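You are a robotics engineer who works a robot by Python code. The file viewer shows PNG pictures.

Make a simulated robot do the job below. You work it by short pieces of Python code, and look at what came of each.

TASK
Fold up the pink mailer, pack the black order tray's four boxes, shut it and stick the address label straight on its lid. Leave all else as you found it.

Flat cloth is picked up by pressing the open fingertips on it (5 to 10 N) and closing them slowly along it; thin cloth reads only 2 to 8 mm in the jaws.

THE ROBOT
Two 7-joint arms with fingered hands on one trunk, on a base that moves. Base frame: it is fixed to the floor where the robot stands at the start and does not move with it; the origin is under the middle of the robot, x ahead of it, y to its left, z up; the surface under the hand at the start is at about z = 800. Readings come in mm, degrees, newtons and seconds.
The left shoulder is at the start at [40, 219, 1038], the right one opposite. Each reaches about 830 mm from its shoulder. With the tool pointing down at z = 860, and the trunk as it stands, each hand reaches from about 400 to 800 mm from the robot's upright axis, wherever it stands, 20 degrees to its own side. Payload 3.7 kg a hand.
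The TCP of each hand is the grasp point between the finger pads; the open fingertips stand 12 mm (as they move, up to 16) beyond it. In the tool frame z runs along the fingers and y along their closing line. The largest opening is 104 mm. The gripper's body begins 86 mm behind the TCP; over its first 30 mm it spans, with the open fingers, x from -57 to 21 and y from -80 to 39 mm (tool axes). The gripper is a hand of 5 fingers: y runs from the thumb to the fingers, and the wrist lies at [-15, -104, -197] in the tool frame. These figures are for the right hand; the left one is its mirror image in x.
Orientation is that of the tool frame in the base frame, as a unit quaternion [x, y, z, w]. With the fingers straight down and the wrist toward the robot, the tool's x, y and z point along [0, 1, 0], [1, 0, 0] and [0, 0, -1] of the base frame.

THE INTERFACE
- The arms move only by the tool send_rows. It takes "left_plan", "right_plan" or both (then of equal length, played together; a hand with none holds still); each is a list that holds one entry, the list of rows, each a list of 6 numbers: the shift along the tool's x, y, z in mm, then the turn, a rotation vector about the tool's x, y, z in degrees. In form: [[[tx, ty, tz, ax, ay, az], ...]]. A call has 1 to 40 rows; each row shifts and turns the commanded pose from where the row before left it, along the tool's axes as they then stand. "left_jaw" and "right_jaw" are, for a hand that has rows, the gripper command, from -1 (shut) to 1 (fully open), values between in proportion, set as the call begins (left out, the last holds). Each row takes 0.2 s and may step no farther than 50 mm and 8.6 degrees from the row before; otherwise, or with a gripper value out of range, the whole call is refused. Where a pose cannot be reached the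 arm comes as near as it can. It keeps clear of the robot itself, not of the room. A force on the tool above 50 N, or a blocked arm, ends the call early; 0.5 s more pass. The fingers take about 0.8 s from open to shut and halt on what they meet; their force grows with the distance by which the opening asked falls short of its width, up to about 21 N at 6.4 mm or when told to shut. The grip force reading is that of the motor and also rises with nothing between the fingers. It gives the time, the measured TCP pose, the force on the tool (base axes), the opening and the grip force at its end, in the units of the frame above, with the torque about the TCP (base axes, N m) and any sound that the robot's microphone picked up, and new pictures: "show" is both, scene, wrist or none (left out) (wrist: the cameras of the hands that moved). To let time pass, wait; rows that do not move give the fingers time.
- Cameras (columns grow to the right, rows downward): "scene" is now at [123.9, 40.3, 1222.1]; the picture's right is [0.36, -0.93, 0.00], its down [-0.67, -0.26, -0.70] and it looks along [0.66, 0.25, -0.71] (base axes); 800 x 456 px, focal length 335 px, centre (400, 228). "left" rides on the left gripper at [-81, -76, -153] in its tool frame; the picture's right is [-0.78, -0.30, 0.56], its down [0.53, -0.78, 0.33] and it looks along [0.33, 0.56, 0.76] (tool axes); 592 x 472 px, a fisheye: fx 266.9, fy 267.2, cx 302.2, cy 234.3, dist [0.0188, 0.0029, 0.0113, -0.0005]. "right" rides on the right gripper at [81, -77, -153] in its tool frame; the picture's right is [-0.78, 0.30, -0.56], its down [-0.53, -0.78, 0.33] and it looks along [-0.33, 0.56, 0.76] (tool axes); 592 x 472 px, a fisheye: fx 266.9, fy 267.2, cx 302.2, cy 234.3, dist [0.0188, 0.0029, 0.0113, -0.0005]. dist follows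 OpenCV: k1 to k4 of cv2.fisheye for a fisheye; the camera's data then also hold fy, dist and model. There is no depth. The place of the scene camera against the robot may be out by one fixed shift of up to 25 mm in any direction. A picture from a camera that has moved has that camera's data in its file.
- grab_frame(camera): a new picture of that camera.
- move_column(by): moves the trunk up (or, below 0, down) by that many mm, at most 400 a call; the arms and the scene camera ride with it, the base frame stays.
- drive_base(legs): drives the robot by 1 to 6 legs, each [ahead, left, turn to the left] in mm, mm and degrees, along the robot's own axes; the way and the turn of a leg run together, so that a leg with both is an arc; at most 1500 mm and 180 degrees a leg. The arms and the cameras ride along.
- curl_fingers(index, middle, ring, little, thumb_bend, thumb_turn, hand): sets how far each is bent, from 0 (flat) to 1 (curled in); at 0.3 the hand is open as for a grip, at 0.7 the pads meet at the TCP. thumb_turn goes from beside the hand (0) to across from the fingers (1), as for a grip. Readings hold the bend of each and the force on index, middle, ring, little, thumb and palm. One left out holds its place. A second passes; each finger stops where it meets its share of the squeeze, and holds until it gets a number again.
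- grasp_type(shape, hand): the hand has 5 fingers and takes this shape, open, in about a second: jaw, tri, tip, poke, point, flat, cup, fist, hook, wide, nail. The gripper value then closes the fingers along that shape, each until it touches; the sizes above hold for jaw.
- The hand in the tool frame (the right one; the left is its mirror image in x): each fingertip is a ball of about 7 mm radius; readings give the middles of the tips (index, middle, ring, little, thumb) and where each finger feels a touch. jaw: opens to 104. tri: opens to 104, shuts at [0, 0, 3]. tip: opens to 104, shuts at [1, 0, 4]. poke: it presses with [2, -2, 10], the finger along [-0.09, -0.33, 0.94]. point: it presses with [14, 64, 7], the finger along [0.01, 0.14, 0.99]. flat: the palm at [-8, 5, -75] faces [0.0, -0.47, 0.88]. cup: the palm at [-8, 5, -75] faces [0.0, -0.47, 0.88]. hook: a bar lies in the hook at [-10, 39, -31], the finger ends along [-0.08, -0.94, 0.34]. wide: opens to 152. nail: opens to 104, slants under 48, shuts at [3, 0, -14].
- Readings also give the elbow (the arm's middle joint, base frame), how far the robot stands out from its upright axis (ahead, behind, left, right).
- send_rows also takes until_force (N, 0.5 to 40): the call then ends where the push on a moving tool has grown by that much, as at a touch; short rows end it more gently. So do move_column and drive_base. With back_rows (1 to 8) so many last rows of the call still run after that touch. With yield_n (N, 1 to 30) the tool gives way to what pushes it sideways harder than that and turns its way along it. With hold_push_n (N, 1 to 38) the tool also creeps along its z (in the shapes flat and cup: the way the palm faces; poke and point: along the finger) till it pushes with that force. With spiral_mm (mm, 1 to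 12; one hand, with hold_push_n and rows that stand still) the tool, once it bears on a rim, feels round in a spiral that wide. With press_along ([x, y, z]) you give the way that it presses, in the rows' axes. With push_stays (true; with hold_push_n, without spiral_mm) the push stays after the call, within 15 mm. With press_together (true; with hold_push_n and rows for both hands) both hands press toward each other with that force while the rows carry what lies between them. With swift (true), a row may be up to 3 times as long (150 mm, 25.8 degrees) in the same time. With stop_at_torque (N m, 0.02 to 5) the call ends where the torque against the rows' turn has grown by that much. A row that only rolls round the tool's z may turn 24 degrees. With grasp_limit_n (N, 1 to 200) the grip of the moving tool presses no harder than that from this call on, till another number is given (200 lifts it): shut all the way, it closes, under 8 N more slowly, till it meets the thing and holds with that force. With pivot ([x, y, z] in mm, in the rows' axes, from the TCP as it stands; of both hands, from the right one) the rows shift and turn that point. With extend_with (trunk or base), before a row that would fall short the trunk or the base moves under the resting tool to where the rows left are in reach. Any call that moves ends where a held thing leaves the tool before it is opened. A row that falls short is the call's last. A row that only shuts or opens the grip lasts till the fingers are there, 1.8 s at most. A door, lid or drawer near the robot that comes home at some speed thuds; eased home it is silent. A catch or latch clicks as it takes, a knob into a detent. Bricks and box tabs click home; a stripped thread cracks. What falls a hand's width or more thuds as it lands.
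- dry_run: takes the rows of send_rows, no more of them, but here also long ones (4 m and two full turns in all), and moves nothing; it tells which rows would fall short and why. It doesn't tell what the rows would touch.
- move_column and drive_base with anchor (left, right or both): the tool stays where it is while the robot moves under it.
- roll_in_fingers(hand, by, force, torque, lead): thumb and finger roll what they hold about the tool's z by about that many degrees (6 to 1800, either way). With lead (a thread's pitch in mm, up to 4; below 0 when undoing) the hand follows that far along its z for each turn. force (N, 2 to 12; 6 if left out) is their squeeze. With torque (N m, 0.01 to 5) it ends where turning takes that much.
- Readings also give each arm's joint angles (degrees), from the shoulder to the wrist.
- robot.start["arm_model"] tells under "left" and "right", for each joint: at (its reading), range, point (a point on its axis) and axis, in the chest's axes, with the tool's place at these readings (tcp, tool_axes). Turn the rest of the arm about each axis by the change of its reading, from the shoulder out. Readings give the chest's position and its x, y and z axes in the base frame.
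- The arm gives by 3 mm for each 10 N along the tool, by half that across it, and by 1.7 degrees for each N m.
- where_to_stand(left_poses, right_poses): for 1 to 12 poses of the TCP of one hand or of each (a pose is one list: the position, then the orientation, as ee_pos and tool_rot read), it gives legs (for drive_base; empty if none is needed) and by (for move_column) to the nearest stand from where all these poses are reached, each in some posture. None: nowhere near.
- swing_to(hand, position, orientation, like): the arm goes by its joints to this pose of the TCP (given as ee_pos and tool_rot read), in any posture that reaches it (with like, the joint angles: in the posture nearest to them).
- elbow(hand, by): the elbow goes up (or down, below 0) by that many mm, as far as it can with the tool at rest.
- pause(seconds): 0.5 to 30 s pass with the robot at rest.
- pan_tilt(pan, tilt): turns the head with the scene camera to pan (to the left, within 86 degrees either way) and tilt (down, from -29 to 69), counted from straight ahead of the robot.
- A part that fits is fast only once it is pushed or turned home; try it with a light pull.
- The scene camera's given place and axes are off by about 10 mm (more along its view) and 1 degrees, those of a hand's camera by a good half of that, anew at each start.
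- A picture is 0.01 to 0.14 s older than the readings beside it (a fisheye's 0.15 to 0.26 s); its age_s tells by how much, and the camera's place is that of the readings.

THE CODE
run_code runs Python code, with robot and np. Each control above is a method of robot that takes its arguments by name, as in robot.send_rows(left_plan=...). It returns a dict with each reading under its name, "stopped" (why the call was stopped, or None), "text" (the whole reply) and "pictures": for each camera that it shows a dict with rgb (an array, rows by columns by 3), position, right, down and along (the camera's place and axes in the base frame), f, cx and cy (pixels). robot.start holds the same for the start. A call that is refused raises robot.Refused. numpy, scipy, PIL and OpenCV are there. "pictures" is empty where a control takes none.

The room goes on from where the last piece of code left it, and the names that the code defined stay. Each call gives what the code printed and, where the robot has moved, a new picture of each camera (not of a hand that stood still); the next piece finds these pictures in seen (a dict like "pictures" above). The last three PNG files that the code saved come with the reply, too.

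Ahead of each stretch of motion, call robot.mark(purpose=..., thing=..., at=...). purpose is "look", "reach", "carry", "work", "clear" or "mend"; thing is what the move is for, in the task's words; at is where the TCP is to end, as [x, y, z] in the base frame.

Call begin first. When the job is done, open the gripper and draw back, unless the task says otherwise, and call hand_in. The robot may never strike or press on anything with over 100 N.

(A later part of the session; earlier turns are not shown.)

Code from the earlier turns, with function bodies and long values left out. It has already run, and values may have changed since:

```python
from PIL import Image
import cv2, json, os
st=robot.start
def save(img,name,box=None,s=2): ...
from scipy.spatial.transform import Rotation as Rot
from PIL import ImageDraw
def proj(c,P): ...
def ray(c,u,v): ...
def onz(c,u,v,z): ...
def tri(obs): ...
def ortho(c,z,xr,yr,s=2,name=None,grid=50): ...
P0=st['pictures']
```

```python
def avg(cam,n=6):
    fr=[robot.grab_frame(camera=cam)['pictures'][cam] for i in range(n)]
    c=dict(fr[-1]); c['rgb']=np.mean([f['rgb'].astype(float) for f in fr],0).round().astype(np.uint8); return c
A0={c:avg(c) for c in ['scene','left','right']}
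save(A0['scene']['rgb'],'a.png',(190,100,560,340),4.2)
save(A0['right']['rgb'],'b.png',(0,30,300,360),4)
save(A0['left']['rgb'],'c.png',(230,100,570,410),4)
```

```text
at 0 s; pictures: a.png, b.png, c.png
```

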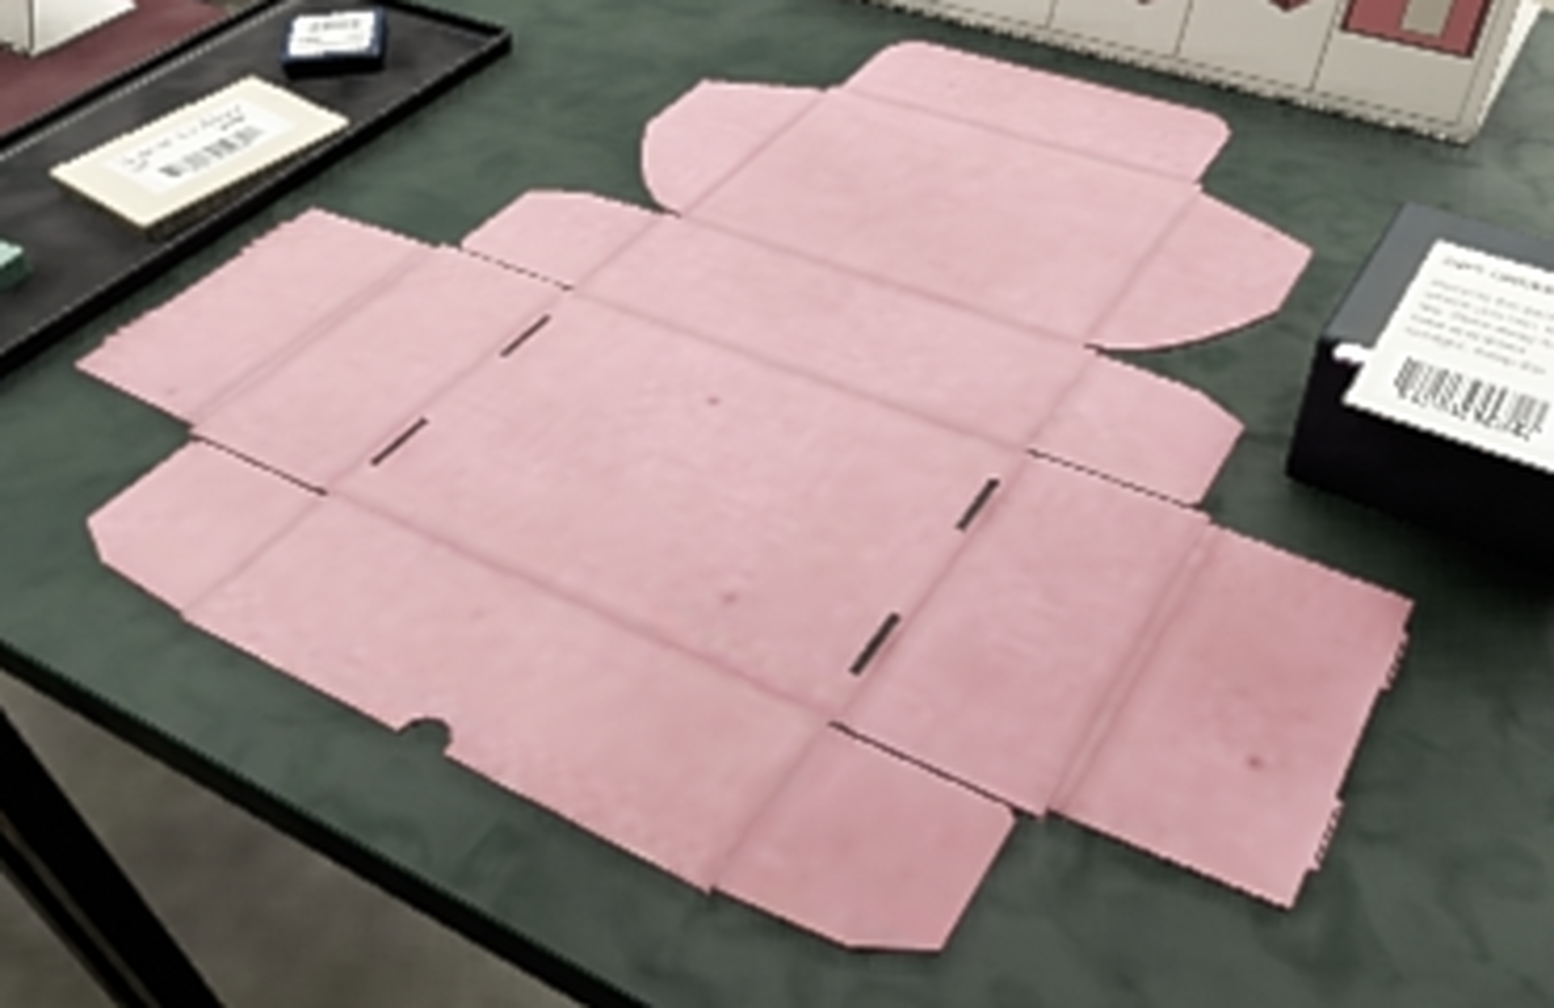

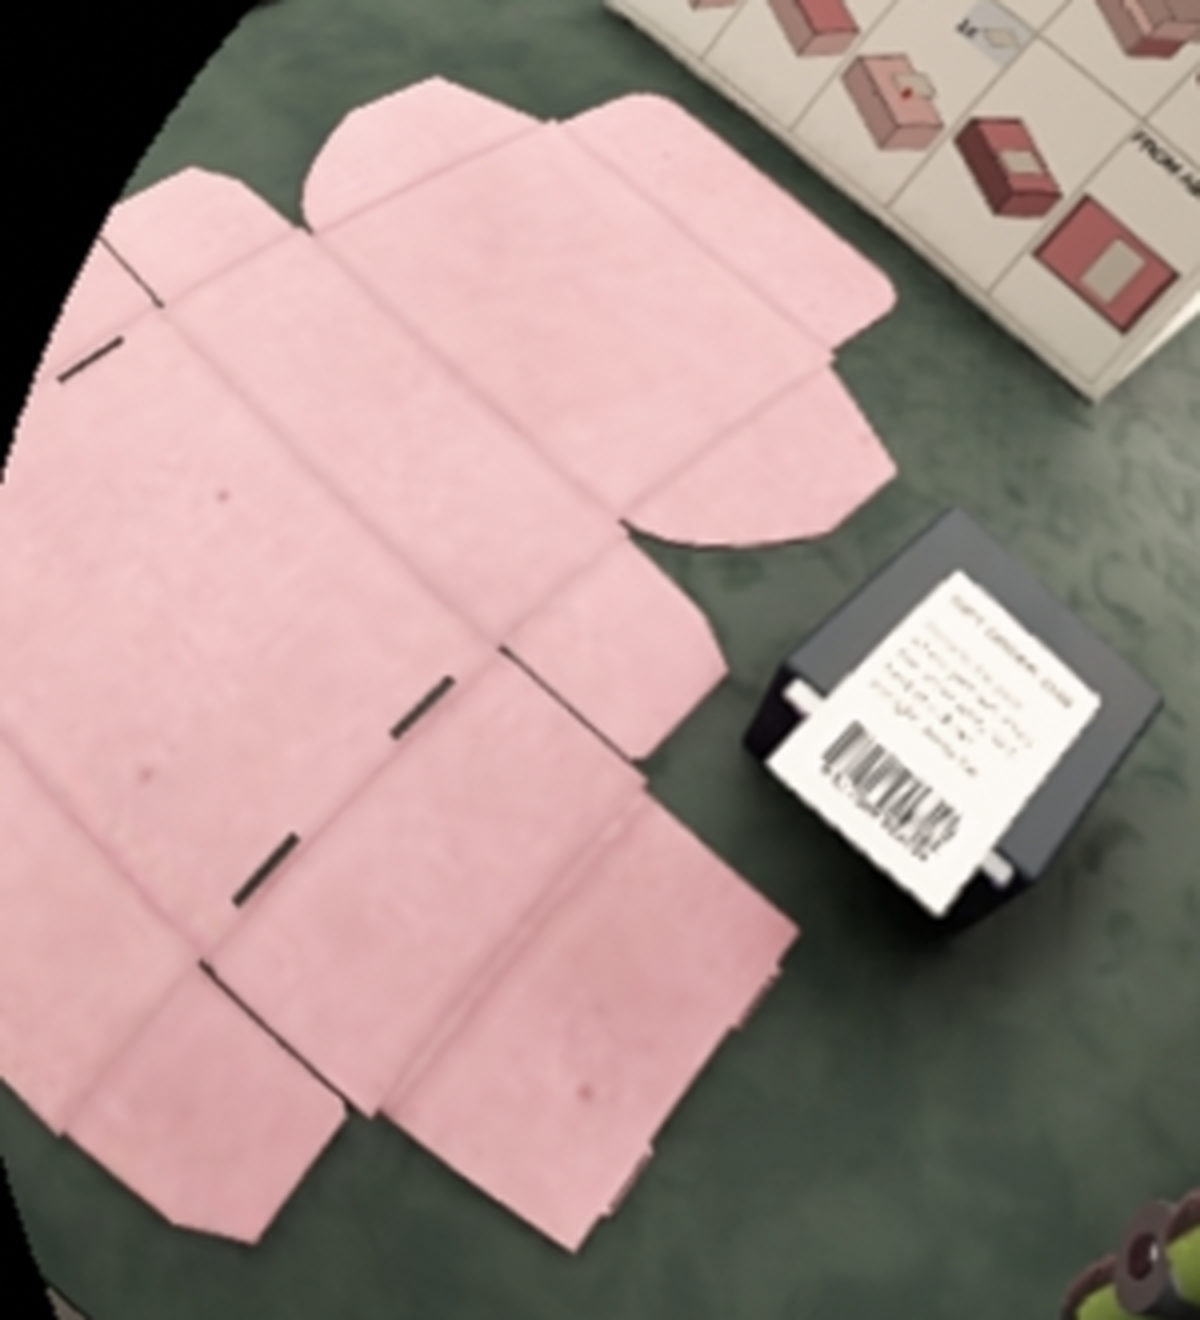

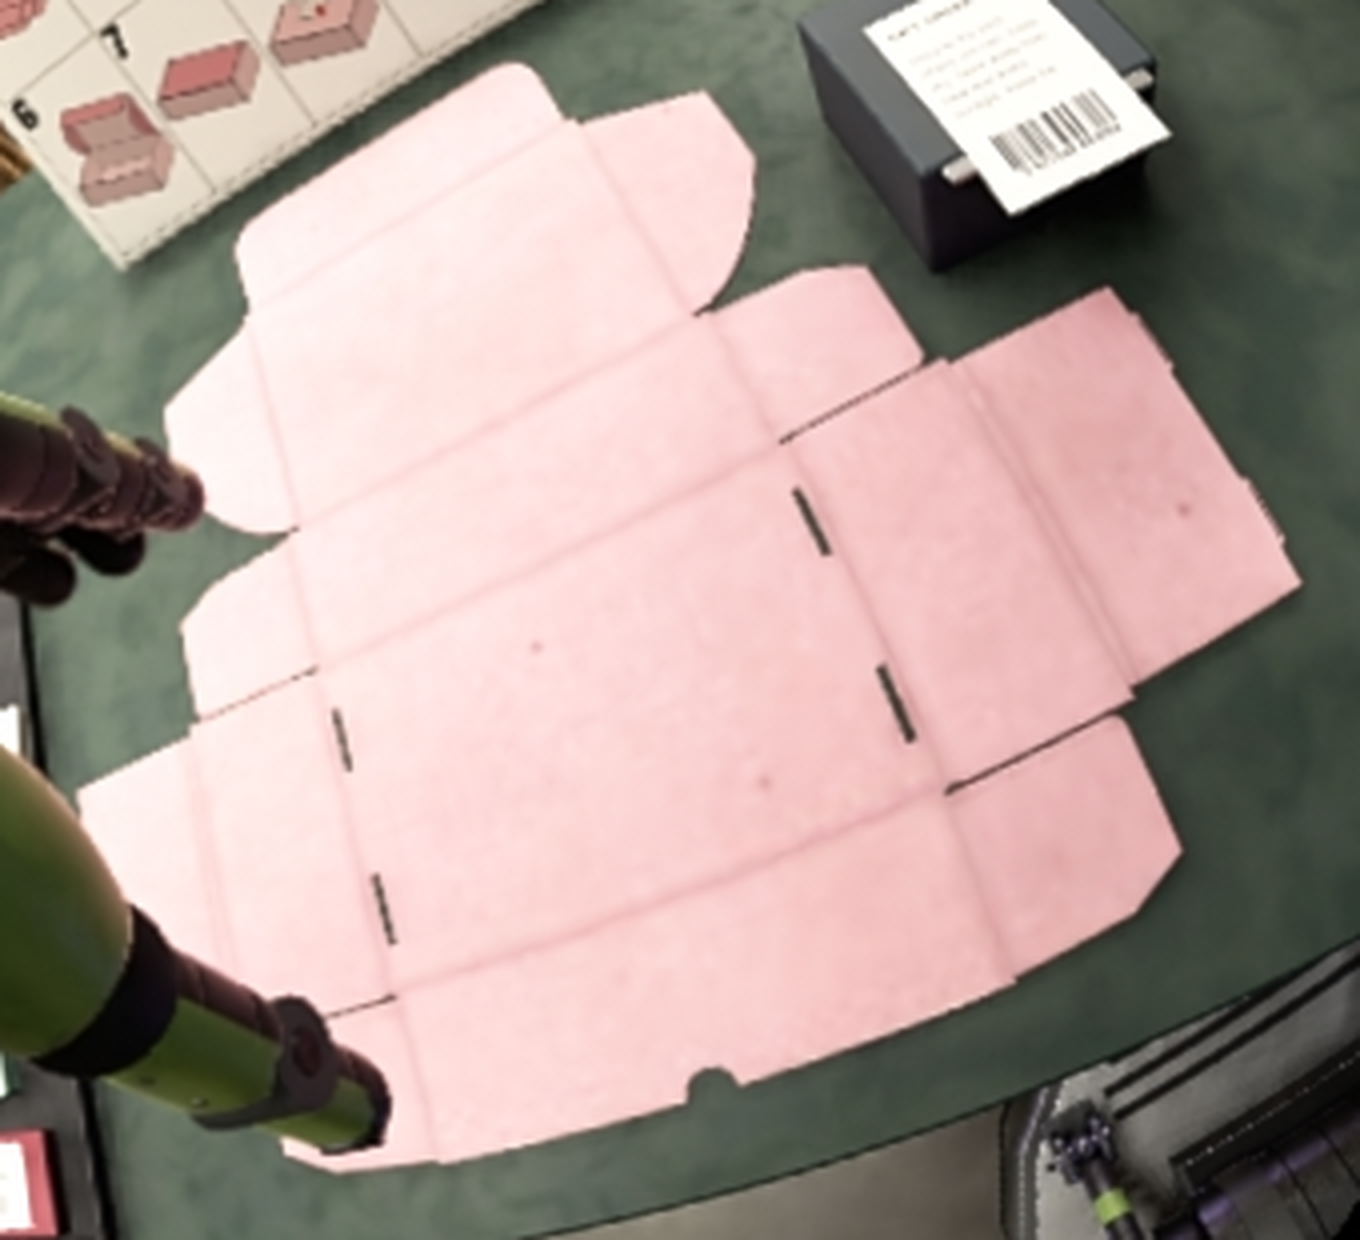

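```python
from scipy.optimize import least_squares
F={
'sRBf':((996,481),(453,679),(797,489)),'sRBn':((961,528),(393,737),(827,554)),
'sRFf':((896,615),(296,836),(882,666)),'sRFn':((854,673),(236,904),(911,742)),
'sLBf':((548,317),(122,340),(336,709)),'sLBn':((502,356),(59,381),(349,771)),
'sLFf':((425,420),None,(376,875)),'sLFn':((373,464),None,(393,943)),
'dot1':((713,401),(223,496),(536,647)),'dot2':((729,598),(146,774),(766,782)),
'bRF':((831,723),(201,962),(948,792)),'bRB':((1029,451),(501,648),(781,442)),'bLB':((571,289),(162,306),(317,669)),'bLF':((326,493),None,(396,997)),
'dot3':((1255,763),(586,1093),(1184,509)),'inRf':((1414,602),(800,931),(1108,287)),'inRn':((1291,908),(575,1253),(1302,582)),
'outRn':((1044,819),(373,1119),(1135,698)),'outRf':((1210,514),(647,780),(946,359)),
'earFR':((942,948),(255,1244),(1182,851)),'earFR2':((853,946),(173,1222),(1136,912)),'frR':((710,894),(58,1136),(1016,983)),
'earBR':((1244,428),(728,670),(867,266)),'flapR':((1312,251),(897,470),(706,91)),'flapR2':((1280,309),(832,530),(755,158)),
'flapL':((704,80),(437,76),(164,410)),'earBL':((530,191),(192,167),(181,630)),'inLf':((314,208),None,(77,793)),
'lidR':((1203,186),(835,353),(580,122)),'lidL':((828,89),(553,120),(245,318)),'frL':((183,615),None,(440,1164)),
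'hingeR':((1088,347),(621,521),(696,315)),'hingeL':((679,214),(312,233),(299,528)),
'outLn':((190,435),None,None),'labNL':((1341,401),(767,762),(1012,214)),'labNR':(None,(941,916),(1172,134)),'labFL':((1438,240),(958,570),(864,29)),
'dispFL':((1405,203),(953,507),(797,17)),'dispBotNL':((1288,472),(745,744),(934,272)),'boardR':((1467,143),(1094,402),None),
}
crop={'scene':(190,100,4.2),'right':(0,30,4),'left':(230,100,4)}
cams=['scene','right','left']
obs={}
for n,v in F.items():
    o=[(c,crop[c][0]+p[0]/crop[c][2],crop[c][1]+p[1]/crop[c][2]) for c,p in zip(cams,v) if p]
    if len(o)>=2: obs[n]=o
def adj(c,d):
    c=dict(c); R=np.stack([c['right'],c['down'],c['along']],1)
    c['position']=c['position']+R@d[:3]; R2=R@Rot.from_rotvec(np.radians(d[3:6])).as_matrix()
    c['right'],c['down'],c['along']=R2.T; return c
names=list(obs); base=[n for n in names if n[0] in 'sb' and n!='boardR' or n in('dot1','dot2')]
X0=np.array([tri([(A0[c],u,v) for c,u,v in obs[n]])[0] for n in names])
def res(p):
    C={c:adj(A0[c],p[6*i:6*i+6]) for i,c in enumerate(cams)}; zb=p[18]; X=p[19:].reshape(-1,3); r=[]
    for n,x in zip(names,X):
        for c,u,v in obs[n]: r+=list((proj(C[c],x)-[u,v])/0.35)
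        if n in base: r.append((x[2]-zb)/0.2)
    r+=list(p[0:3]/15)+list(p[3:6]/1)+list(p[6:9]/5)+list(p[9:12]/0.6)+list(p[12:15]/5)+list(p[15:18]/0.6)
    r.append((zb-802)/10)
    return np.array(r)
s=least_squares(res,np.r_[np.zeros(18),802,X0.ravel()],loss='soft_l1')
print(s.cost, s.x[:18].reshape(3,6).round(2), s.x[18])
X=dict(zip(names,s.x[19:].reshape(-1,3)))
CAL={c:s.x[6*i:6*i+6] for i,c in enumerate(cams)}
ctr=np.mean([X[k] for k in['bRF','bRB','bLB','bLF']],0)
v=(X['bLB']+X['bLF']-X['bRB']-X['bRF']); ang=np.degrees(np.arctan2(-v[0],v[1])); print(ctr,ang)
Rb=Rot.from_euler('z',ang,degrees=True).as_matrix()
for n in names: print(n,X[n].round(1),((X[n]-ctr)@Rb).round(1))
```

```text
41.17780534532356 [[ 4.03 14.99  5.68 -0.08 -1.35 -0.25]
 [-0.63  0.32 -4.51  0.45  0.17  0.  ]
 [ 0.11 -2.63  1.41  0.38  0.62  0.02]] 799.8030029911564
[493.01593288 284.23600612 799.80386137] -7.390950132039611
sRBf [536.7 157.5 799.8] [  59.6 -120.1   -0. ]
sRBn [504.2 161.9 799.8] [  26.8 -119.9    0. ]
sRFf [451.5 168.6 799.8] [ -26.3 -120.     0. ]
sRFn [418.9 173.  799.8] [ -59.2 -119.9   -0. ]
sLBf [566.8 395.4 799.8] [ 58.9 119.7   0. ]
sLBn [534.2 400.2 799.8] [ 25.9 120.3  -0. ]
sLFf [482.2 406.5 799.8] [-26.5 119.8  -0. ]
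sLFn [449.5 410.4 799.8] [-59.3 119.5  -0. ]
dot1 [540.1 292.8 799.8] [45.6 14.5 -0. ]
dot2 [435.6 232.5 799.8] [-50.2 -58.7   0. ]
bRF [394.7 171.2 799.8] [ -83.  -124.7    0. ]
bRB [559.3 150.5 799.8] [  83.  -124.1   -0. ]
bLB [591.4 397.1 799.8] [ 83.  124.6  -0. ]
bLF [426.7 418.1 799.8] [-83.  124.2   0. ]
dot3 [433.4  26.8 799.6] [-2.60e+01 -2.63e+02 -2.00e-01]
inRf [530.4 -14.2 799.4] [  75.5 -291.1   -0.4]
inRn [381.4   4.5 799.8] [ -74.7 -291.8   -0. ]
outRn [384.8  88.5 798.7] [ -82.1 -208.    -1.1]
outRf [547.1  68.9 802.1] [  81.3 -206.6    2.2]
earFR [326.3 103.7 800.3] [-142.1 -200.5    0.5]
earFR2 [316.7 130.6 800.8] [-155.1 -175.     1. ]
frR [317.2 181.9 798.9] [-161.2 -124.1   -0.9]
earBR [608.8  67.8 799.5] [ 142.7 -199.7   -0.3]
flapR [753.7  64.1 800.6] [ 286.9 -184.8    0.8]
flapR2 [700.1  70.  799.4] [ 232.9 -185.8   -0.4]
flapL [802.9 432.  800.5] [288.3 186.4   0.7]
earBL [660.4 464.8 799.9] [1.428e+02 2.006e+02 1.000e-01]
inLf [604.5 564.  800.4] [ 74.6 291.8   0.6]
lidR [790.1 128.3 802.5] [ 314.6 -116.4    2.7]
lidL [828.2 361.  795.9] [322.5 119.2  -3.9]
frL [348.9 425.  801.8] [-161.   121.1    2. ]
hingeR [640.  147.6 798.9] [ 163.3 -116.6   -0.9]
hingeL [668.4 377.5 801.3] [161.9 115.    1.5]
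labNL [548.1  30.5 873. ] [  87.3 -244.6   73.2]
labNR [535.2 -47.5 873.3] [  84.5 -323.5   73.5]
labFL [662.5  11.8 875.4] [ 203.1 -248.4   75.6]
dispFL [692.   28.2 872.2] [ 230.2 -228.3   72.3]
dispBotNL [585.5  44.6 800.3] [ 122.5 -225.8    0.5]
boardR [886.6   3.3 801.4] [ 426.5 -228.     1.6]
at 0 s; pictures: none, as the robot has not moved
```

```python
def gam(img,g=0.55): return (255*(img/255.)**g).astype(np.uint8)
save(gam(A0['right']['rgb']),'a.png',(250,160,592,472),4)
save(gam(A0['scene']['rgb']),'b.png',(600,0,800,180),7)
save(A0['scene']['rgb'],'c.png',(80,80,330,220),6)
```

```text
at 0 s; pictures: a.png, b.png, c.png
```

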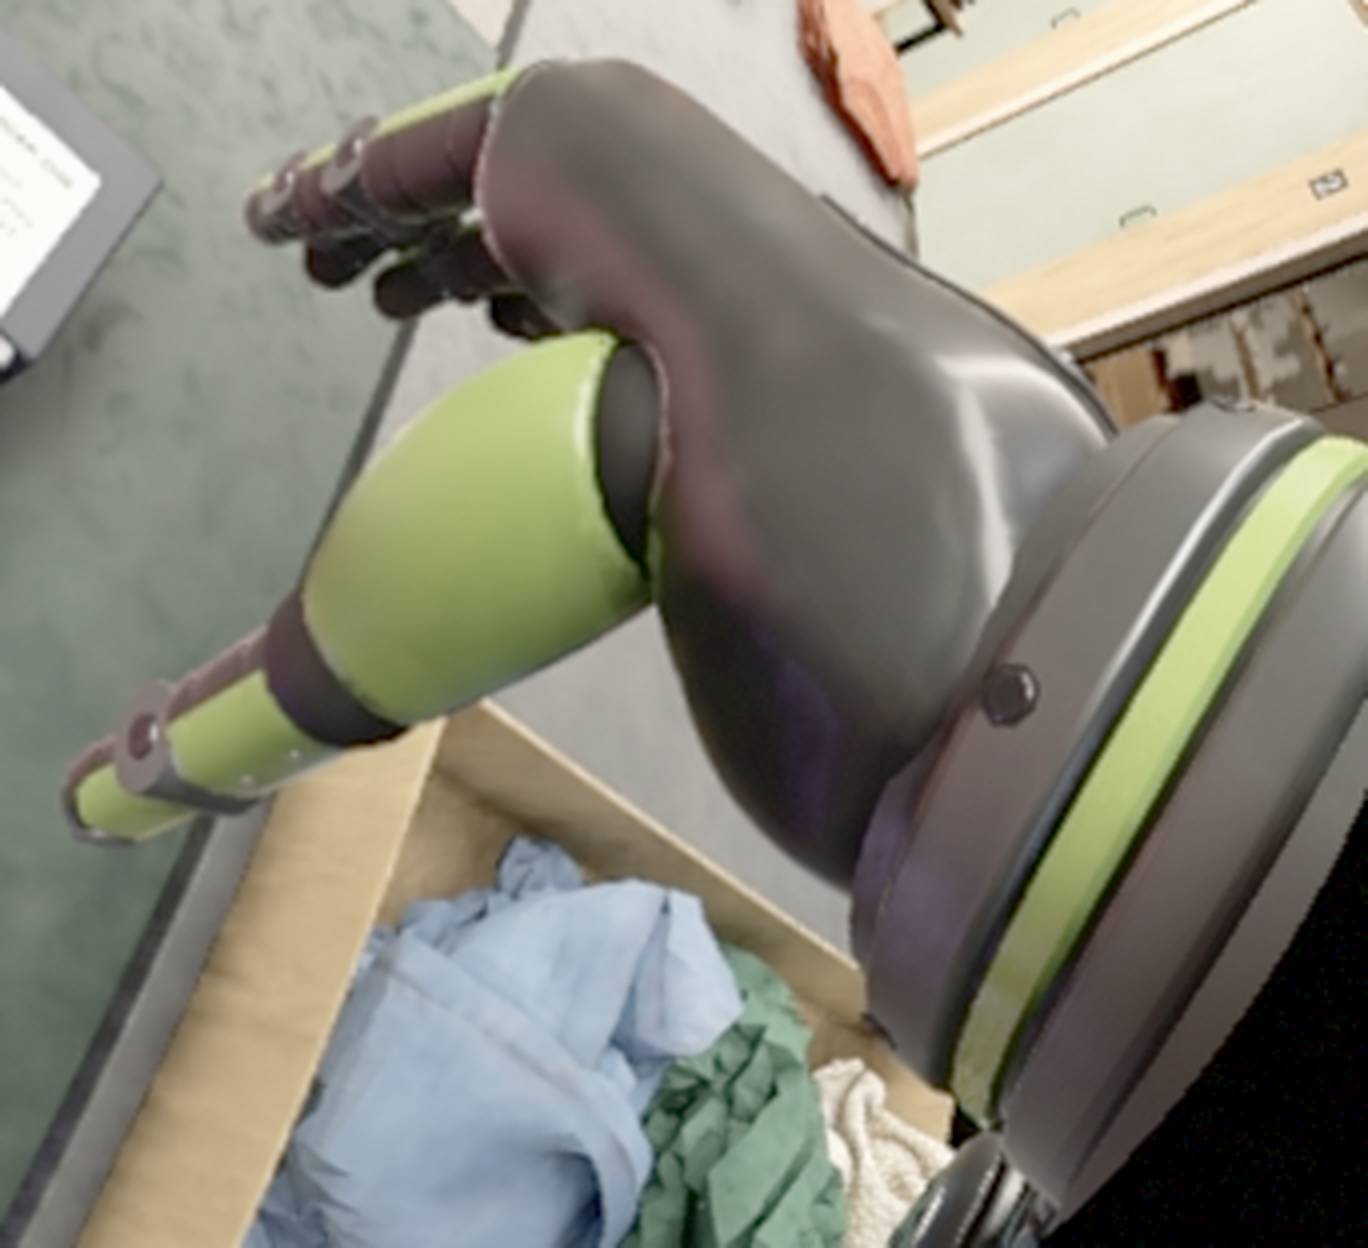

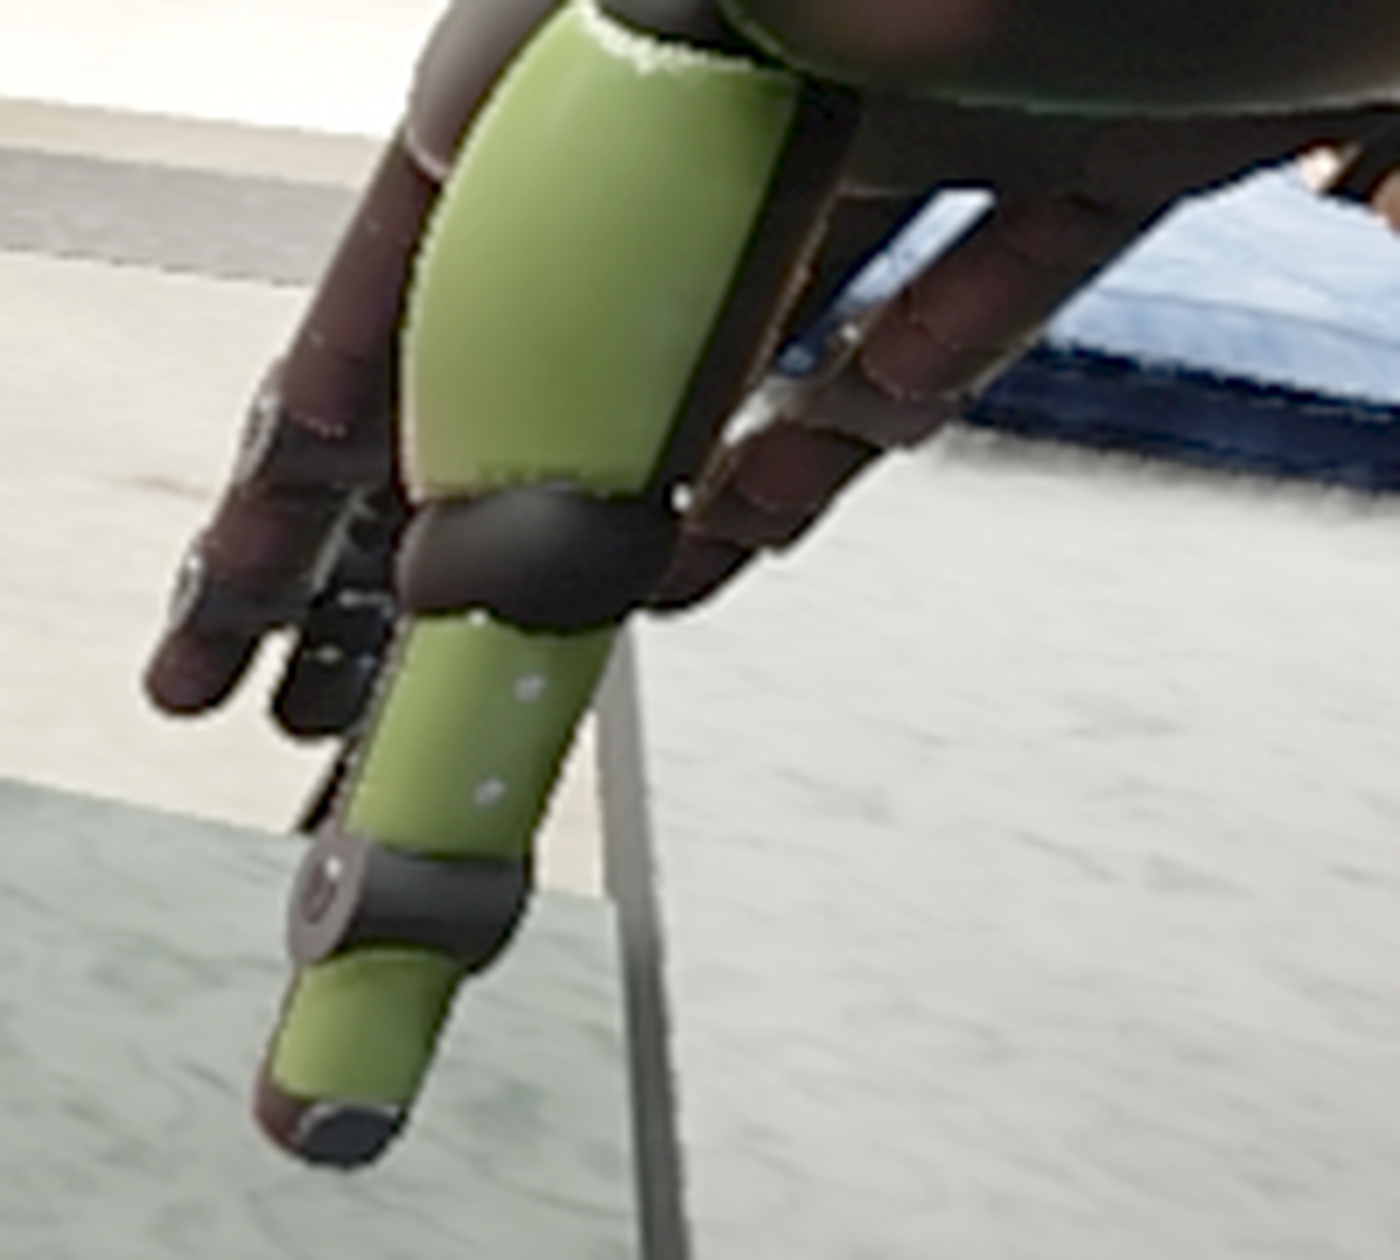

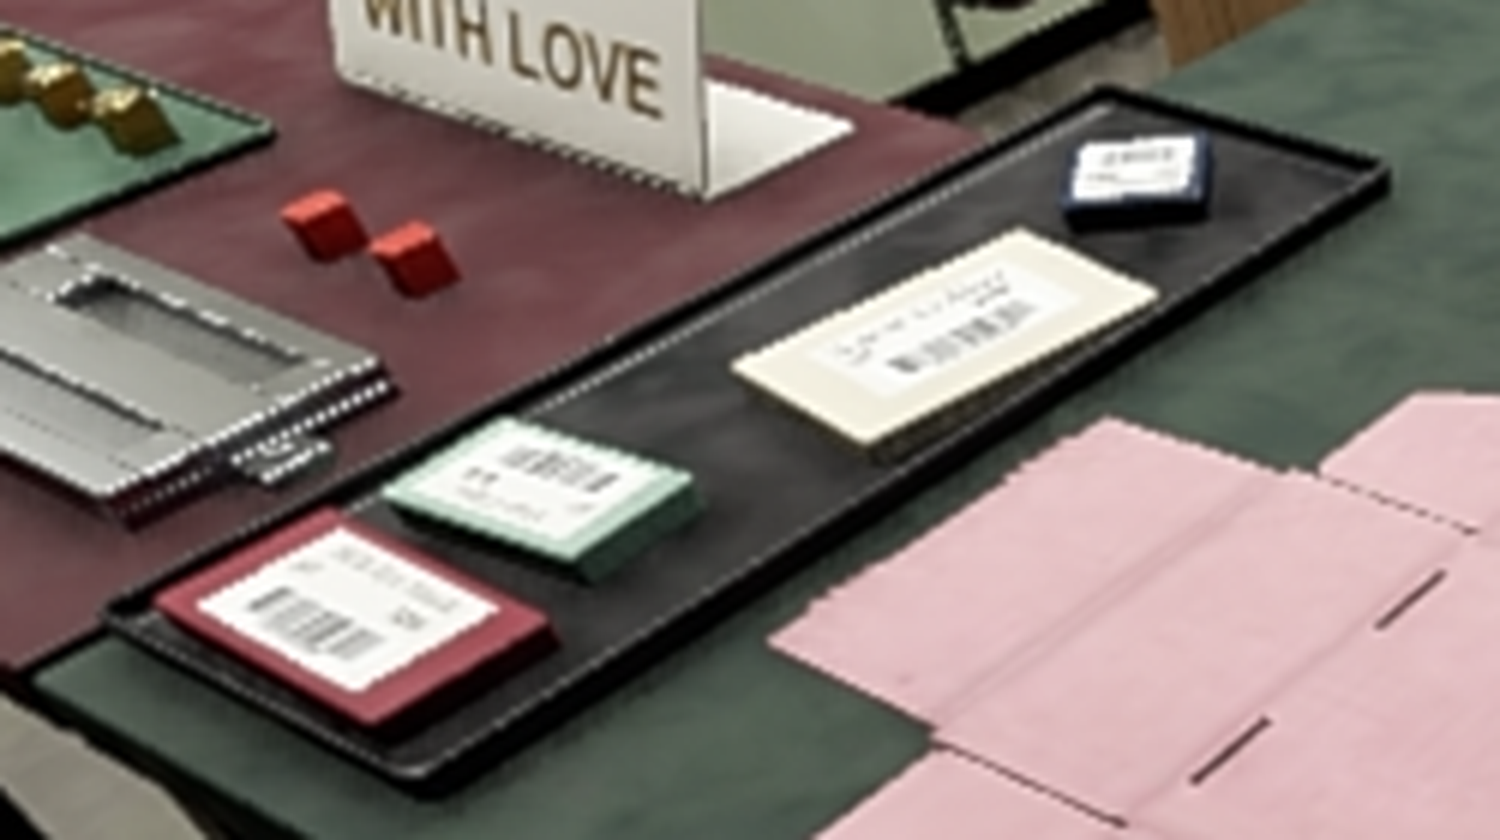

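```python
import time
AM=robot.start['arm_model']
def rotv(ax,a):
    K=np.array([[0,-ax[2],ax[1]],[ax[2],0,-ax[0]],[-ax[1],ax[0],0]]); return np.eye(3)+np.sin(a)*K+(1-np.cos(a))*K@K
MD={}
for h in AM:
    m=AM[h]; ax=np.array(m['axis'],float); ax/=np.linalg.norm(ax,axis=1)[:,None]
    MD[h]=dict(q0=np.array(m['at']),rng=np.array(m['range']),pt=np.array(m['point'],float),ax=ax,tcp=np.array(m['tcp'],float),R=Rot.from_matrix(np.array(m['tool_axes']).T).as_matrix())
def fk(h,q,full=False):
    m=MD[h]; R=np.eye(3); t=np.zeros(3); pts=[];axs=[]
    for i in range(7):
        pts.append(R@m['pt'][i]+t); axs.append(R@m['ax'][i])
        Ri=rotv(m['ax'][i],np.radians(q[i]-m['q0'][i])); t=t+R@(m['pt'][i]-Ri@m['pt'][i]); R=R@Ri
    p=R@m['tcp']+t; Rt=R@m['R']
    return (p,Rt,np.array(pts),np.array(axs)) if full else (p,Rt)
def ik(h,p,R,q,iters=80,cen=0.03):
    m=MD[h]; q=np.array(q,float); lo,hi=m['rng'].T; mid=(lo+hi)/2; hw=(hi-lo)/2
    for it in range(iters):
        pp,RR,pts,axs=fk(h,q,True)
        e=np.r_[(p-pp)/200,Rot.from_matrix(R@RR.T).as_rotvec()]
        J=np.vstack([np.cross(axs,pp-pts).T/200,axs.T])
        act=np.ones(7)
        for k in range(2):
            Jw=J*act; Ji=Jw.T@np.linalg.inv(Jw@Jw.T+1e-3*np.eye(6))
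            dq=Ji@e
            if it<iters-12: dq+=act*((np.eye(7)-Ji@Jw)@(-((q-mid)/hw)**5*cen*5))
            dq=np.degrees(dq); dq*=min(1,15/max(abs(dq).max(),1e-9))
            bad=((q+dq>hi)|(q+dq<lo))&((q>=hi-1e-6)|(q<=lo+1e-6))
            if not bad.any(): break
            act[bad]=0
        q=np.clip(q+dq,lo,hi)
    pp,RR,pts,axs=fk(h,q,True)
    return q,np.linalg.norm(p-pp),np.degrees(Rot.from_matrix(R@RR.T).magnitude()),pts
RDOWN=np.array([[0,1,0],[1,0,0],[0,0,-1.]]).T
def ori(yaw=0,pitch=0,roll=0):
    # yaw about the vertical; pitch>0 tips the fingers forward (wrist lower); roll about the hand's forward line
    return Rot.from_euler('z',yaw,degrees=True).as_matrix()@Rot.from_euler('x',roll,degrees=True).as_matrix()@Rot.from_euler('y',-pitch,degrees=True).as_matrix()@RDOWN
np.set_printoptions(suppress=True,linewidth=160,precision=1)
def test(h,pb,R,D,zc):
    p=np.array([D+pb[0],pb[1],800+pb[2]-zc])
    q,e,a,pts=ik(h,p,R,MD[h]['q0']); m=MD[h]['rng']; mar=min((q-m[:,0]).min(),(m[:,1]-q).min())
    return f"e{e:4.0f} a{a:3.0f} mar{mar:4.0f} q{q.round(0)} elb{(pts[3]+[0,0,zc]).round(0)}"
cases=[('right',(-130,-30,55),ori(0,50)),('right',(-30,-30,110),ori(0,50)),('left',(30,60,12),ori(-45,0)),('left',(0,70,12),ori(-90,0)),('right',(0,-122,40),ori(90,0)),
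('right',(0,-250,55),ori(90,50)),('left',(250,150,55),ori(-90,50)),('left',(100,130,200),ori(-90,50)),('left',(90,180,30),ori(-90,30)),('right',(100,-280,73),ori(0,90,180)),('right',(100,-280,73),ori(45,90,180)),('left',(0,-30,90),ori(0,0))]
for D,zc in[(520,1037),(520,1150),(580,1100)]:
    print(D,zc)
    for h,pb,R in cases: print(' ',h,pb,test(h,pb,R,D,zc))
```

```text
520 1037
  right (-130, -30, 55) e   0 a  0 mar   0 q[ 119.  -23. -142.  138. -139.  115.   -6.] elb[ 296.  -85. 1165.]
  right (-30, -30, 110) e   0 a  0 mar   8 q[ 124.   -1. -139.  128. -156.   99.  -31.] elb[ 310. -202. 1201.]
  left (30, 60, 12) e   0 a  0 mar  49 q[ 70.  31. -67.  91.  67. -66.  10.] elb[305. 367. 951.]
  left (0, 70, 12) e   0 a  0 mar  38 q[ 71.  29. -64.  78.  97. -77. -47.] elb[312. 356. 953.]
  right (0, -122, 40) e  23 a 16 mar   0 q[ 115.   28. -147.   78. -164.  -48. -107.] elb[ 304. -358. 1145.]
  right (0, -250, 55) e   0 a  0 mar   7 q[  90.   46. -128.   49. -157.  -91. -117.] elb[ 271. -436. 1027.]
  left (250, 150, 55) e 146 a  5 mar  16 q[ 72.  16. -25.  18. 115. -92. -92.] elb[337. 295. 962.]
  left (100, 130, 200) e   0 a  0 mar  10 q[  85.   14.  -13.   12.  102. -101.  -83.] elb[ 348.  289. 1030.]
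  left (90, 180, 30) e   0 a  0 mar   6 q[  78.   16.  -28.    8.   97.  -99. -100.] elb[343. 296. 992.]
  right (100, -280, 73) e   0 a  0 mar  17 q[  63.   56.  -67.  108. -147.   62.   58.] elb[ 215. -471.  956.]
  right (100, -280, 73) e   0 a  0 mar  58 q[ 55.  60. -51.  86. -80.  50. -35.] elb[ 188. -486.  949.]
  left (0, -30, 90) e   0 a  0 mar  32 q[100.  13. -93.  94.  63. -83.  83.] elb[ 347.  270. 1090.]
520 1150
  right (-130, -30, 55) e  15 a  8 mar   0 q[  97.  -15. -147.  124. -155.  115.  -19.] elb[ 342. -127. 1170.]
  right (-30, -30, 110) e   1 a  1 mar   0 q[ 104.   -7. -147.  118. -164.  106.  -26.] elb[ 347. -173. 1210.]
  left (30, 60, 12) e   0 a  0 mar  52 q[ 56.  29. -65.  85.  57. -57.   5.] elb[282. 354. 999.]
  left (0, 70, 12) e   0 a  0 mar  44 q[ 58.  26. -61.  72.  89. -71. -57.] elb[ 293.  341. 1006.]
  right (0, -122, 40) e  13 a 12 mar   0 q[ 103.   27. -147.   77. -164.  -37. -116.] elb[ 323. -352. 1202.]
  right (0, -250, 55) e   0 a  0 mar  11 q[  69.   32. -128.   19. -150. -104. -123.] elb[ 295. -372. 1041.]
  left (250, 150, 55) e 171 a  5 mar   0 q[  72.   11.  -27.    2.  115.  -94. -107.] elb[ 341.  272. 1069.]
  left (100, 130, 200) e   9 a  0 mar  15 q[ 72.  14. -13.  17. 104. -99. -92.] elb[ 338.  292. 1074.]
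  left (90, 180, 30) e  26 a  1 mar  15 q[  64.   18.  -35.   17.  105.  -93. -104.] elb[ 320.  308. 1034.]
  right (100, -280, 73) e   0 a  0 mar   2 q[  40.   48.  -54.  100. -162.   53.   55.] elb[ 192. -446.  987.]
  right (100, -280, 73) e   0 a  0 mar  67 q[ 44.  54. -52.  77. -77.  41. -49.] elb[ 185. -469. 1018.]
  left (0, -30, 90) e   0 a  0 mar  31 q[ 79.  13. -89.  93.  43. -84.  82.] elb[ 347.  270. 1093.]
580 1100
  right (-130, -30, 55) e   0 a  0 mar   0 q[ 101.   -8. -147.  123. -164.  114.  -24.] elb[ 348. -163. 1144.]
  right (-30, -30, 110) e   0 a  0 mar   0 q[ 113.   -2. -146.  113. -164.   92.  -30.] elb[ 336. -196. 1208.]
  left (30, 60, 12) e   0 a  0 mar  45 q[ 65.  22. -64.  70.  66. -60.  -5.] elb[315. 322. 984.]
  left (0, 70, 12) e   0 a  0 mar  38 q[ 68.  17. -60.  52.  93. -77. -65.] elb[328. 297. 997.]
  right (0, -122, 40) e  10 a 13 mar   0 q[ 102.   20. -147.   55. -164.  -56. -108.] elb[ 338. -316. 1147.]
  right (0, -250, 55) e  30 a  1 mar  11 q[  76.   29. -133.   17. -145. -104. -118.] elb[ 310. -362. 1017.]
  left (250, 150, 55) e 209 a  7 mar  15 q[ 69.  14. -25.  17. 114. -89. -95.] elb[ 335.  285. 1009.]
  left (100, 130, 200) e  55 a  2 mar   0 q[ 85.  12. -24.   2. 112. -99. -94.] elb[ 351.  276. 1091.]
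  left (90, 180, 30) e  64 a  2 mar   0 q[  77.   14.  -38.    2.  105.  -95. -106.] elb[ 345.  280. 1044.]
  right (100, -280, 73) e   0 a  0 mar  13 q[  61.   46.  -70.   89. -151.   50.   56.] elb[ 245. -437.  995.]
  right (100, -280, 73) e   0 a  0 mar  61 q[ 57.  46. -52.  63. -78.  50. -50.] elb[ 238. -438.  984.]
  left (0, -30, 90) e   0 a  0 mar  33 q[ 85.  10. -85.  79.  49. -80.  71.] elb[ 353.  251. 1074.]
at 0 s; pictures: none, as the robot has not moved
```

```python
def toolT(r,h): return np.array(r[h+'_ee_pos'],float),Rot.from_quat(r[h+'_tool_rot']).as_matrix()
pR,RR_=toolT(st,'right')
cR=adj(A0['right'],CAL['right']); cS=adj(A0['scene'],CAL['scene'])
def onplane(c,u,v,p0,n):
    d=ray(c,u,v); return c['position']+d*((p0-c['position'])@n)/(d@n)
for n,(u,v),x in [('itip',(272,215),7),('iDIP',(287,183),15),('iPIP',(350,150),17),('iMCP',(560,130),14),('knuckle top',(600,60),10),('ttip',(95,803),0),('tnail',(72,825),0),('tIP',(143,740),10),('tMCP',(330,680),3),('tCMC',(640,450),8),('wristring',(1100,750),10)]:
    P=onplane(cR,250+u/4,160+v/4,pR+RR_[:,0]*x,RR_[:,0]); print(n,(P-pR)@RR_)
for n,a,b in [('itip',(272,215),(190,670)),('iDIP',(287,183),(188,585)),('iPIP',(350,150),(258,425)),('ttip',(95,803),(335,1100)),('tIP',(143,740),(320,900)),('tMCP',(330,680),(540,545)),('nail',(76,827),(352,1140))]:
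    P,e=tri([(cR,250+a[0]/4,160+a[1]/4),(cS,600+b[0]/7,b[1]/7)]); print(n,(P-pR)@RR_,e)
def test(h,pb,R,D,zc,q0=None):
    p=np.array([D+pb[0],pb[1],800+pb[2]-zc])
    q,e,a,pts=ik(h,p,R,[70,31,-67,91,67,-66,10] if q0 is None else q0); m=MD[h]['rng']; mar=min((q-m[:,0]).min(),(m[:,1]-q).min())
    return f"e{e:4.0f} a{a:3.0f} mar{mar:4.0f} q{q.round(0)} elb{(pts[3]+[0,0,zc]).round(0)}"
cases=[('right',(-130,-30,55),ori(0,50)),('right',(-130,-30,55),ori(30,50)),('right',(-30,-30,110),ori(30,50)),('right',(0,-122,40),ori(90,0)),
('right',(0,-250,55),ori(90,50)),('left',(250,150,55),ori(-90,50)),('left',(250,150,55),ori(-45,50)),('left',(250,150,20),ori(45,-40)),('left',(250,150,20),ori(0,0,-45)),('left',(100,130,200),ori(0,30,-45)),('left',(90,180,30),ori(-90,30)),('right',(100,-280,73),ori(0,90,180)),('right',(100,-280,73),ori(45,90,180))]
for D,zc in[(480,1037),(520,1100)]:
    print(D,zc)
    for h,pb,R in cases: print(' ',h,pb,test(h,pb,R,D,zc))
```

```text
itip [ 7.  60.5 -2.5]
iDIP [ 15.   52.7 -20.5]
iPIP [ 17.   45.7 -42.9]
iMCP [ 14.   24.  -87.9]
knuckle top [ 10.   40.5 -90.4]
ttip [ -0.  -57.6  -0.1]
tnail [ -0.  -61.8   4.8]
tIP [ 10.  -50.6 -26.3]
tMCP [  3.  -40.3 -53.3]
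tCMC [  8. -23. -99.]
wristring [  10.   -57.8 -140. ]
itip [ 6.5 62.3 -0.3] [array([-0.5, -0.2]), array([ 0.5, -0.1])]
iDIP [ 12.2  59.5 -13.4] [array([-0.8, -0.3]), array([ 0.7, -0.1])]
iPIP [ 14.6  51.2 -37.9] [array([-0.6, -0.2]), array([ 0.5, -0.1])]
ttip [ -0.8 -57.6  -0.1] [array([1.1, 0.4]), array([-1.1,  0.2])]
tIP [  7.4 -49.3 -20.1] [array([-1.2, -0.5]), array([ 1.1, -0.2])]
tMCP [  4.5 -41.4 -56.6] [array([1.7, 0.5]), array([-1.5,  0.6])]
nail [ -1.9 -62.1   2.5] [array([3. , 1.2]), array([-3.1,  0.4])]
480 1037
  right (-130, -30, 55) e   0 a  0 mar   3 q[ -4.   9. -62. 141. -68. -73.  44.] elb[  28. -252.  721.]
  right (-130, -30, 55) e  19 a  4 mar   0 q[-13.  22. -33. 144. -14. -32.  23.] elb[ -12. -330.  744.]
  right (-30, -30, 110) e   0 a  0 mar   5 q[ 36.  40. -53. 139.  -6. -55.  56.] elb[ 197. -412.  840.]
  right (0, -122, 40) e   0 a  0 mar  38 q[ 73.  41. -65.  91. 103. -77. -45.] elb[ 280. -416.  972.]
  right (0, -250, 55) e   0 a  0 mar  16 q[ 39.  39. -11.  65. 126. -99. -78.] elb[ 210. -415.  855.]
  left (250, 150, 55) e 102 a  6 mar   4 q[ 77.  14. -33.   6. 122. -94. -99.] elb[345. 282. 986.]
  left (250, 150, 55) e   0 a  0 mar  38 q[ 53.  15. -12.  48.  96. -48. -74.] elb[295. 299. 869.]
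  left (250, 150, 20) e  90 a  6 mar   0 q[ 90.  -1. -69.   2.  66. -89.  49.] elb[ 355.  194. 1043.]
  left (250, 150, 20) e   0 a  0 mar  28 q[ 70.  17. -39.  30.  84. -53.   5.] elb[332. 300. 948.]
  left (100, 130, 200) e   0 a  0 mar  27 q[ 56.  44. -40. 117.  32. -63.  87.] elb[246. 428. 920.]
  left (90, 180, 30) e   0 a  0 mar  23 q[ 61.  30. -35.  48. 112. -92. -81.] elb[293. 365. 918.]
  right (100, -280, 73) e   0 a  0 mar  27 q[  77.   63.  -87.  117.   32.  -60. -109.] elb[ 199. -492. 1002.]
  right (100, -280, 73) e  14 a 10 mar   0 q[ 123.   63. -147.  107.   85.   -6. -172.] elb[ 178. -497. 1108.]
520 1100
  right (-130, -30, 55) e   0 a  0 mar  14 q[  2.  16. -60. 130. -66. -70.  61.] elb[  58. -292.  791.]
  right (-130, -30, 55) e   0 a  0 mar   9 q[  6.  40. -52. 135. -38. -39.  63.] elb[  79. -410.  849.]
  right (-30, -30, 110) e   0 a  0 mar  18 q[ 27.  36. -49. 126. -12. -40.  54.] elb[ 170. -396.  870.]
  right (0, -122, 40) e   0 a  0 mar  39 q[ 67.  35. -64.  78.  99. -76. -55.] elb[ 291. -387. 1004.]
  right (0, -250, 55) e   0 a  0 mar  10 q[  49.   32.  -18.   38.  120. -105.  -94.] elb[ 256. -383.  936.]
  left (250, 150, 55) e 158 a  5 mar   0 q[  75.   12.  -34.    2.  121.  -95. -104.] elb[ 345.  271. 1036.]
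  left (250, 150, 55) e  24 a  1 mar  17 q[ 62.   9.  -7.  19. 104. -52. -99.] elb[325. 265. 971.]
  left (250, 150, 20) e 131 a  8 mar   0 q[ 84.  -1. -70.   2.  65. -82.  48.] elb[ 354.  192. 1074.]
  left (250, 150, 20) e  53 a  1 mar   0 q[ 74.   6. -40.   2.  97. -49. -19.] elb[ 347.  238. 1029.]
  left (100, 130, 200) e   0 a  0 mar  37 q[ 48.  38. -37. 107.  26. -54.  81.] elb[240. 403. 940.]
  left (90, 180, 30) e  13 a  1 mar  19 q[ 67.  20. -34.  21. 105. -94. -98.] elb[323. 315. 999.]
  right (100, -280, 73) e   0 a  0 mar  40 q[  71.   56.  -88.  104.   25.  -52. -107.] elb[ 222. -471. 1036.]
  right (100, -280, 73) e   0 a  0 mar  39 q[  86.   61. -108.   82.  -42.   26.  -59.] elb[ 208. -489. 1083.]
at 0 s; pictures: none, as the robot has not moved
```

```python
cL=adj(A0['left'],CAL['left'])
for z in(100,200,300): print('base corner',z,onz(cL,482,378,z),onz(cL,590,330,z))
print('legs',onz(cS,252,362,0),onz(cS,236,352,0),onz(cS,151,293,0))
print('table edge',[(onz(cS,u,v,800)-ctr)@Rb for u,v in[(88,192),(300,335),(500,436),(690,128),(340,59)]])
robot.mark(purpose='look',thing='floor to the left, before stepping over to the pink mailer',at=[467,-62,1050])
r=robot.pan_tilt(pan=75,tilt=50)
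print(r['text'])
```

```text
base corner 100 [155.  210.5 100. ] [  84.8 -243.9  100. ]
base corner 200 [172.2 209.8 200. ] [ 108.2 -204.7  200. ]
base corner 300 [189.4 209.  300. ] [ 131.6 -165.4  300. ]
legs [380.6 740.2   0. ] [388.8 820.9   0. ] [ 460.6 1343.1    0. ]
table edge [array([-199.1,  485. ,    0.2]), array([-225.7,  -76.4,    0.2]), array([-210. , -338.3,    0.2]), array([ 622.4, -530.9,    0.2]), array([608.5, 479.5,   0.2])]
clock: 1.6
left_ee_pos: [424.1, 286.1, 1084.3]
left_tool_rot: [0.707, 0.707, -0.001, 0.0]
left_wrist_force: [0.0, -0.4, -0.2]
left_wrist_torque: [-0.02, -0.02, -0.01]
left_grip_width: 103.5
left_finger_force: 0.1
left_shape: jaw
left_bend: [0.3, 0.3, 0.3, 0.3, 0.3, 0.97]
left_finger forces: [0.1, 0.1, 0.0, 0.0, 0.0, 0.0]
left_fingertips: [[-6.5, 58.1, 2.6], [11.6, 59.2, 4.4], [28.4, 59.3, 0.0], [42.7, 56.6, -18.9], [0.8, -58.7, 2.2]]
left_joint angles: [93.3, 55.4, -40.4, 110.8, 78.9, -115.3, 44.8]
left_elbow: [230.5, 471.0, 1064.9]
right_ee_pos: [467.1, -62.1, 1049.9]
right_tool_rot: [0.707, 0.707, -0.001, 0.0]
right_wrist_force: [0.1, 0.2, -0.8]
right_wrist_torque: [0.0, -0.02, -0.03]
right_grip_width: 103.8
right_finger_force: 0.1
right_shape: jaw
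right_bend: [0.3, 0.3, 0.3, 0.3, 0.3, 0.97]
right_finger forces: [0.1, 0.0, 0.1, 0.1, 0.0, 0.0]
right_fingertips: [[6.9, 57.5, 3.1], [-11.0, 58.9, 4.4], [-28.9, 58.8, 0.6], [-42.9, 57.0, -19.2], [0.3, -58.8, 1.4]]
right_joint angles: [104.6, 25.6, -66.9, 103.6, -107.2, 106.7, -108.7]
right_elbow: [323.1, -341.7, 1118.9]
trunk travel left (down, up): [-275.0, 196.0]
robot x, y, heading: [-3.4, 0.6, 0.0]
stands out: [544.0, 409.0, 553.0, 408.0]
chest position: [1.0, 0.8, 1037.1]
chest axes: [[1.0, 0.0, -0.0015], [0.0, 1.0, -0.0011], [0.0015, 0.0011, 1.0]]
head pan, tilt: [75.0, 49.9]
at 2 s; pictures: scene
```

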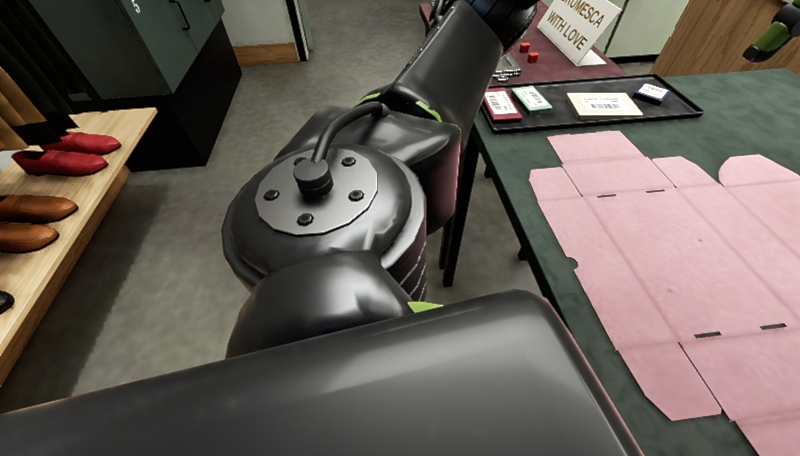

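```python
c=adj(seen['scene'],CAL['scene'])
for z in (0,150,300,450): print(z,onz(c,157,110,z),onz(c,80,235,z),onz(c,0,385,z))
print('locker',onz(c,205,165,0),onz(c,130,170,0))
print('leg',onz(c,447,285,0))
print([ (k,(onz(c,u,v,800)-ctr)@Rb) for k,u,v in[('sRFn',695,336),('sRBf',785,324),('sLFn',597,196),('sLBf',665,191)]])
```

```text
0 [-1063.7  2497.2     0. ] [-1184.8  1410.2     0. ] [-1216.4   740.1     0. ]
150 [-924.4 2196.5  150. ] [-1030.4  1245.4   150. ] [-1058.    659.1   150. ]
300 [-785.1 1895.7  300. ] [-875.9 1080.6  300. ] [-899.6  578.   300. ]
450 [-645.8 1595.   450. ] [-721.5  915.7  450. ] [-741.2  497.   450. ]
locker [-674.5 1796.8    0. ] [-1078.2  1861.3     0. ]
leg [385.5 727.7   0. ]
[('sRFn', array([ -49. , -129.2,    0.2])), ('sRBf', array([  69.3, -128.4,    0.2])), ('sLFn', array([-49. , 112. ,   0.2])), ('sLBf', array([ 68.5, 108.4,   0.2]))]
at 2 s; pictures: none, as the robot has not moved
```

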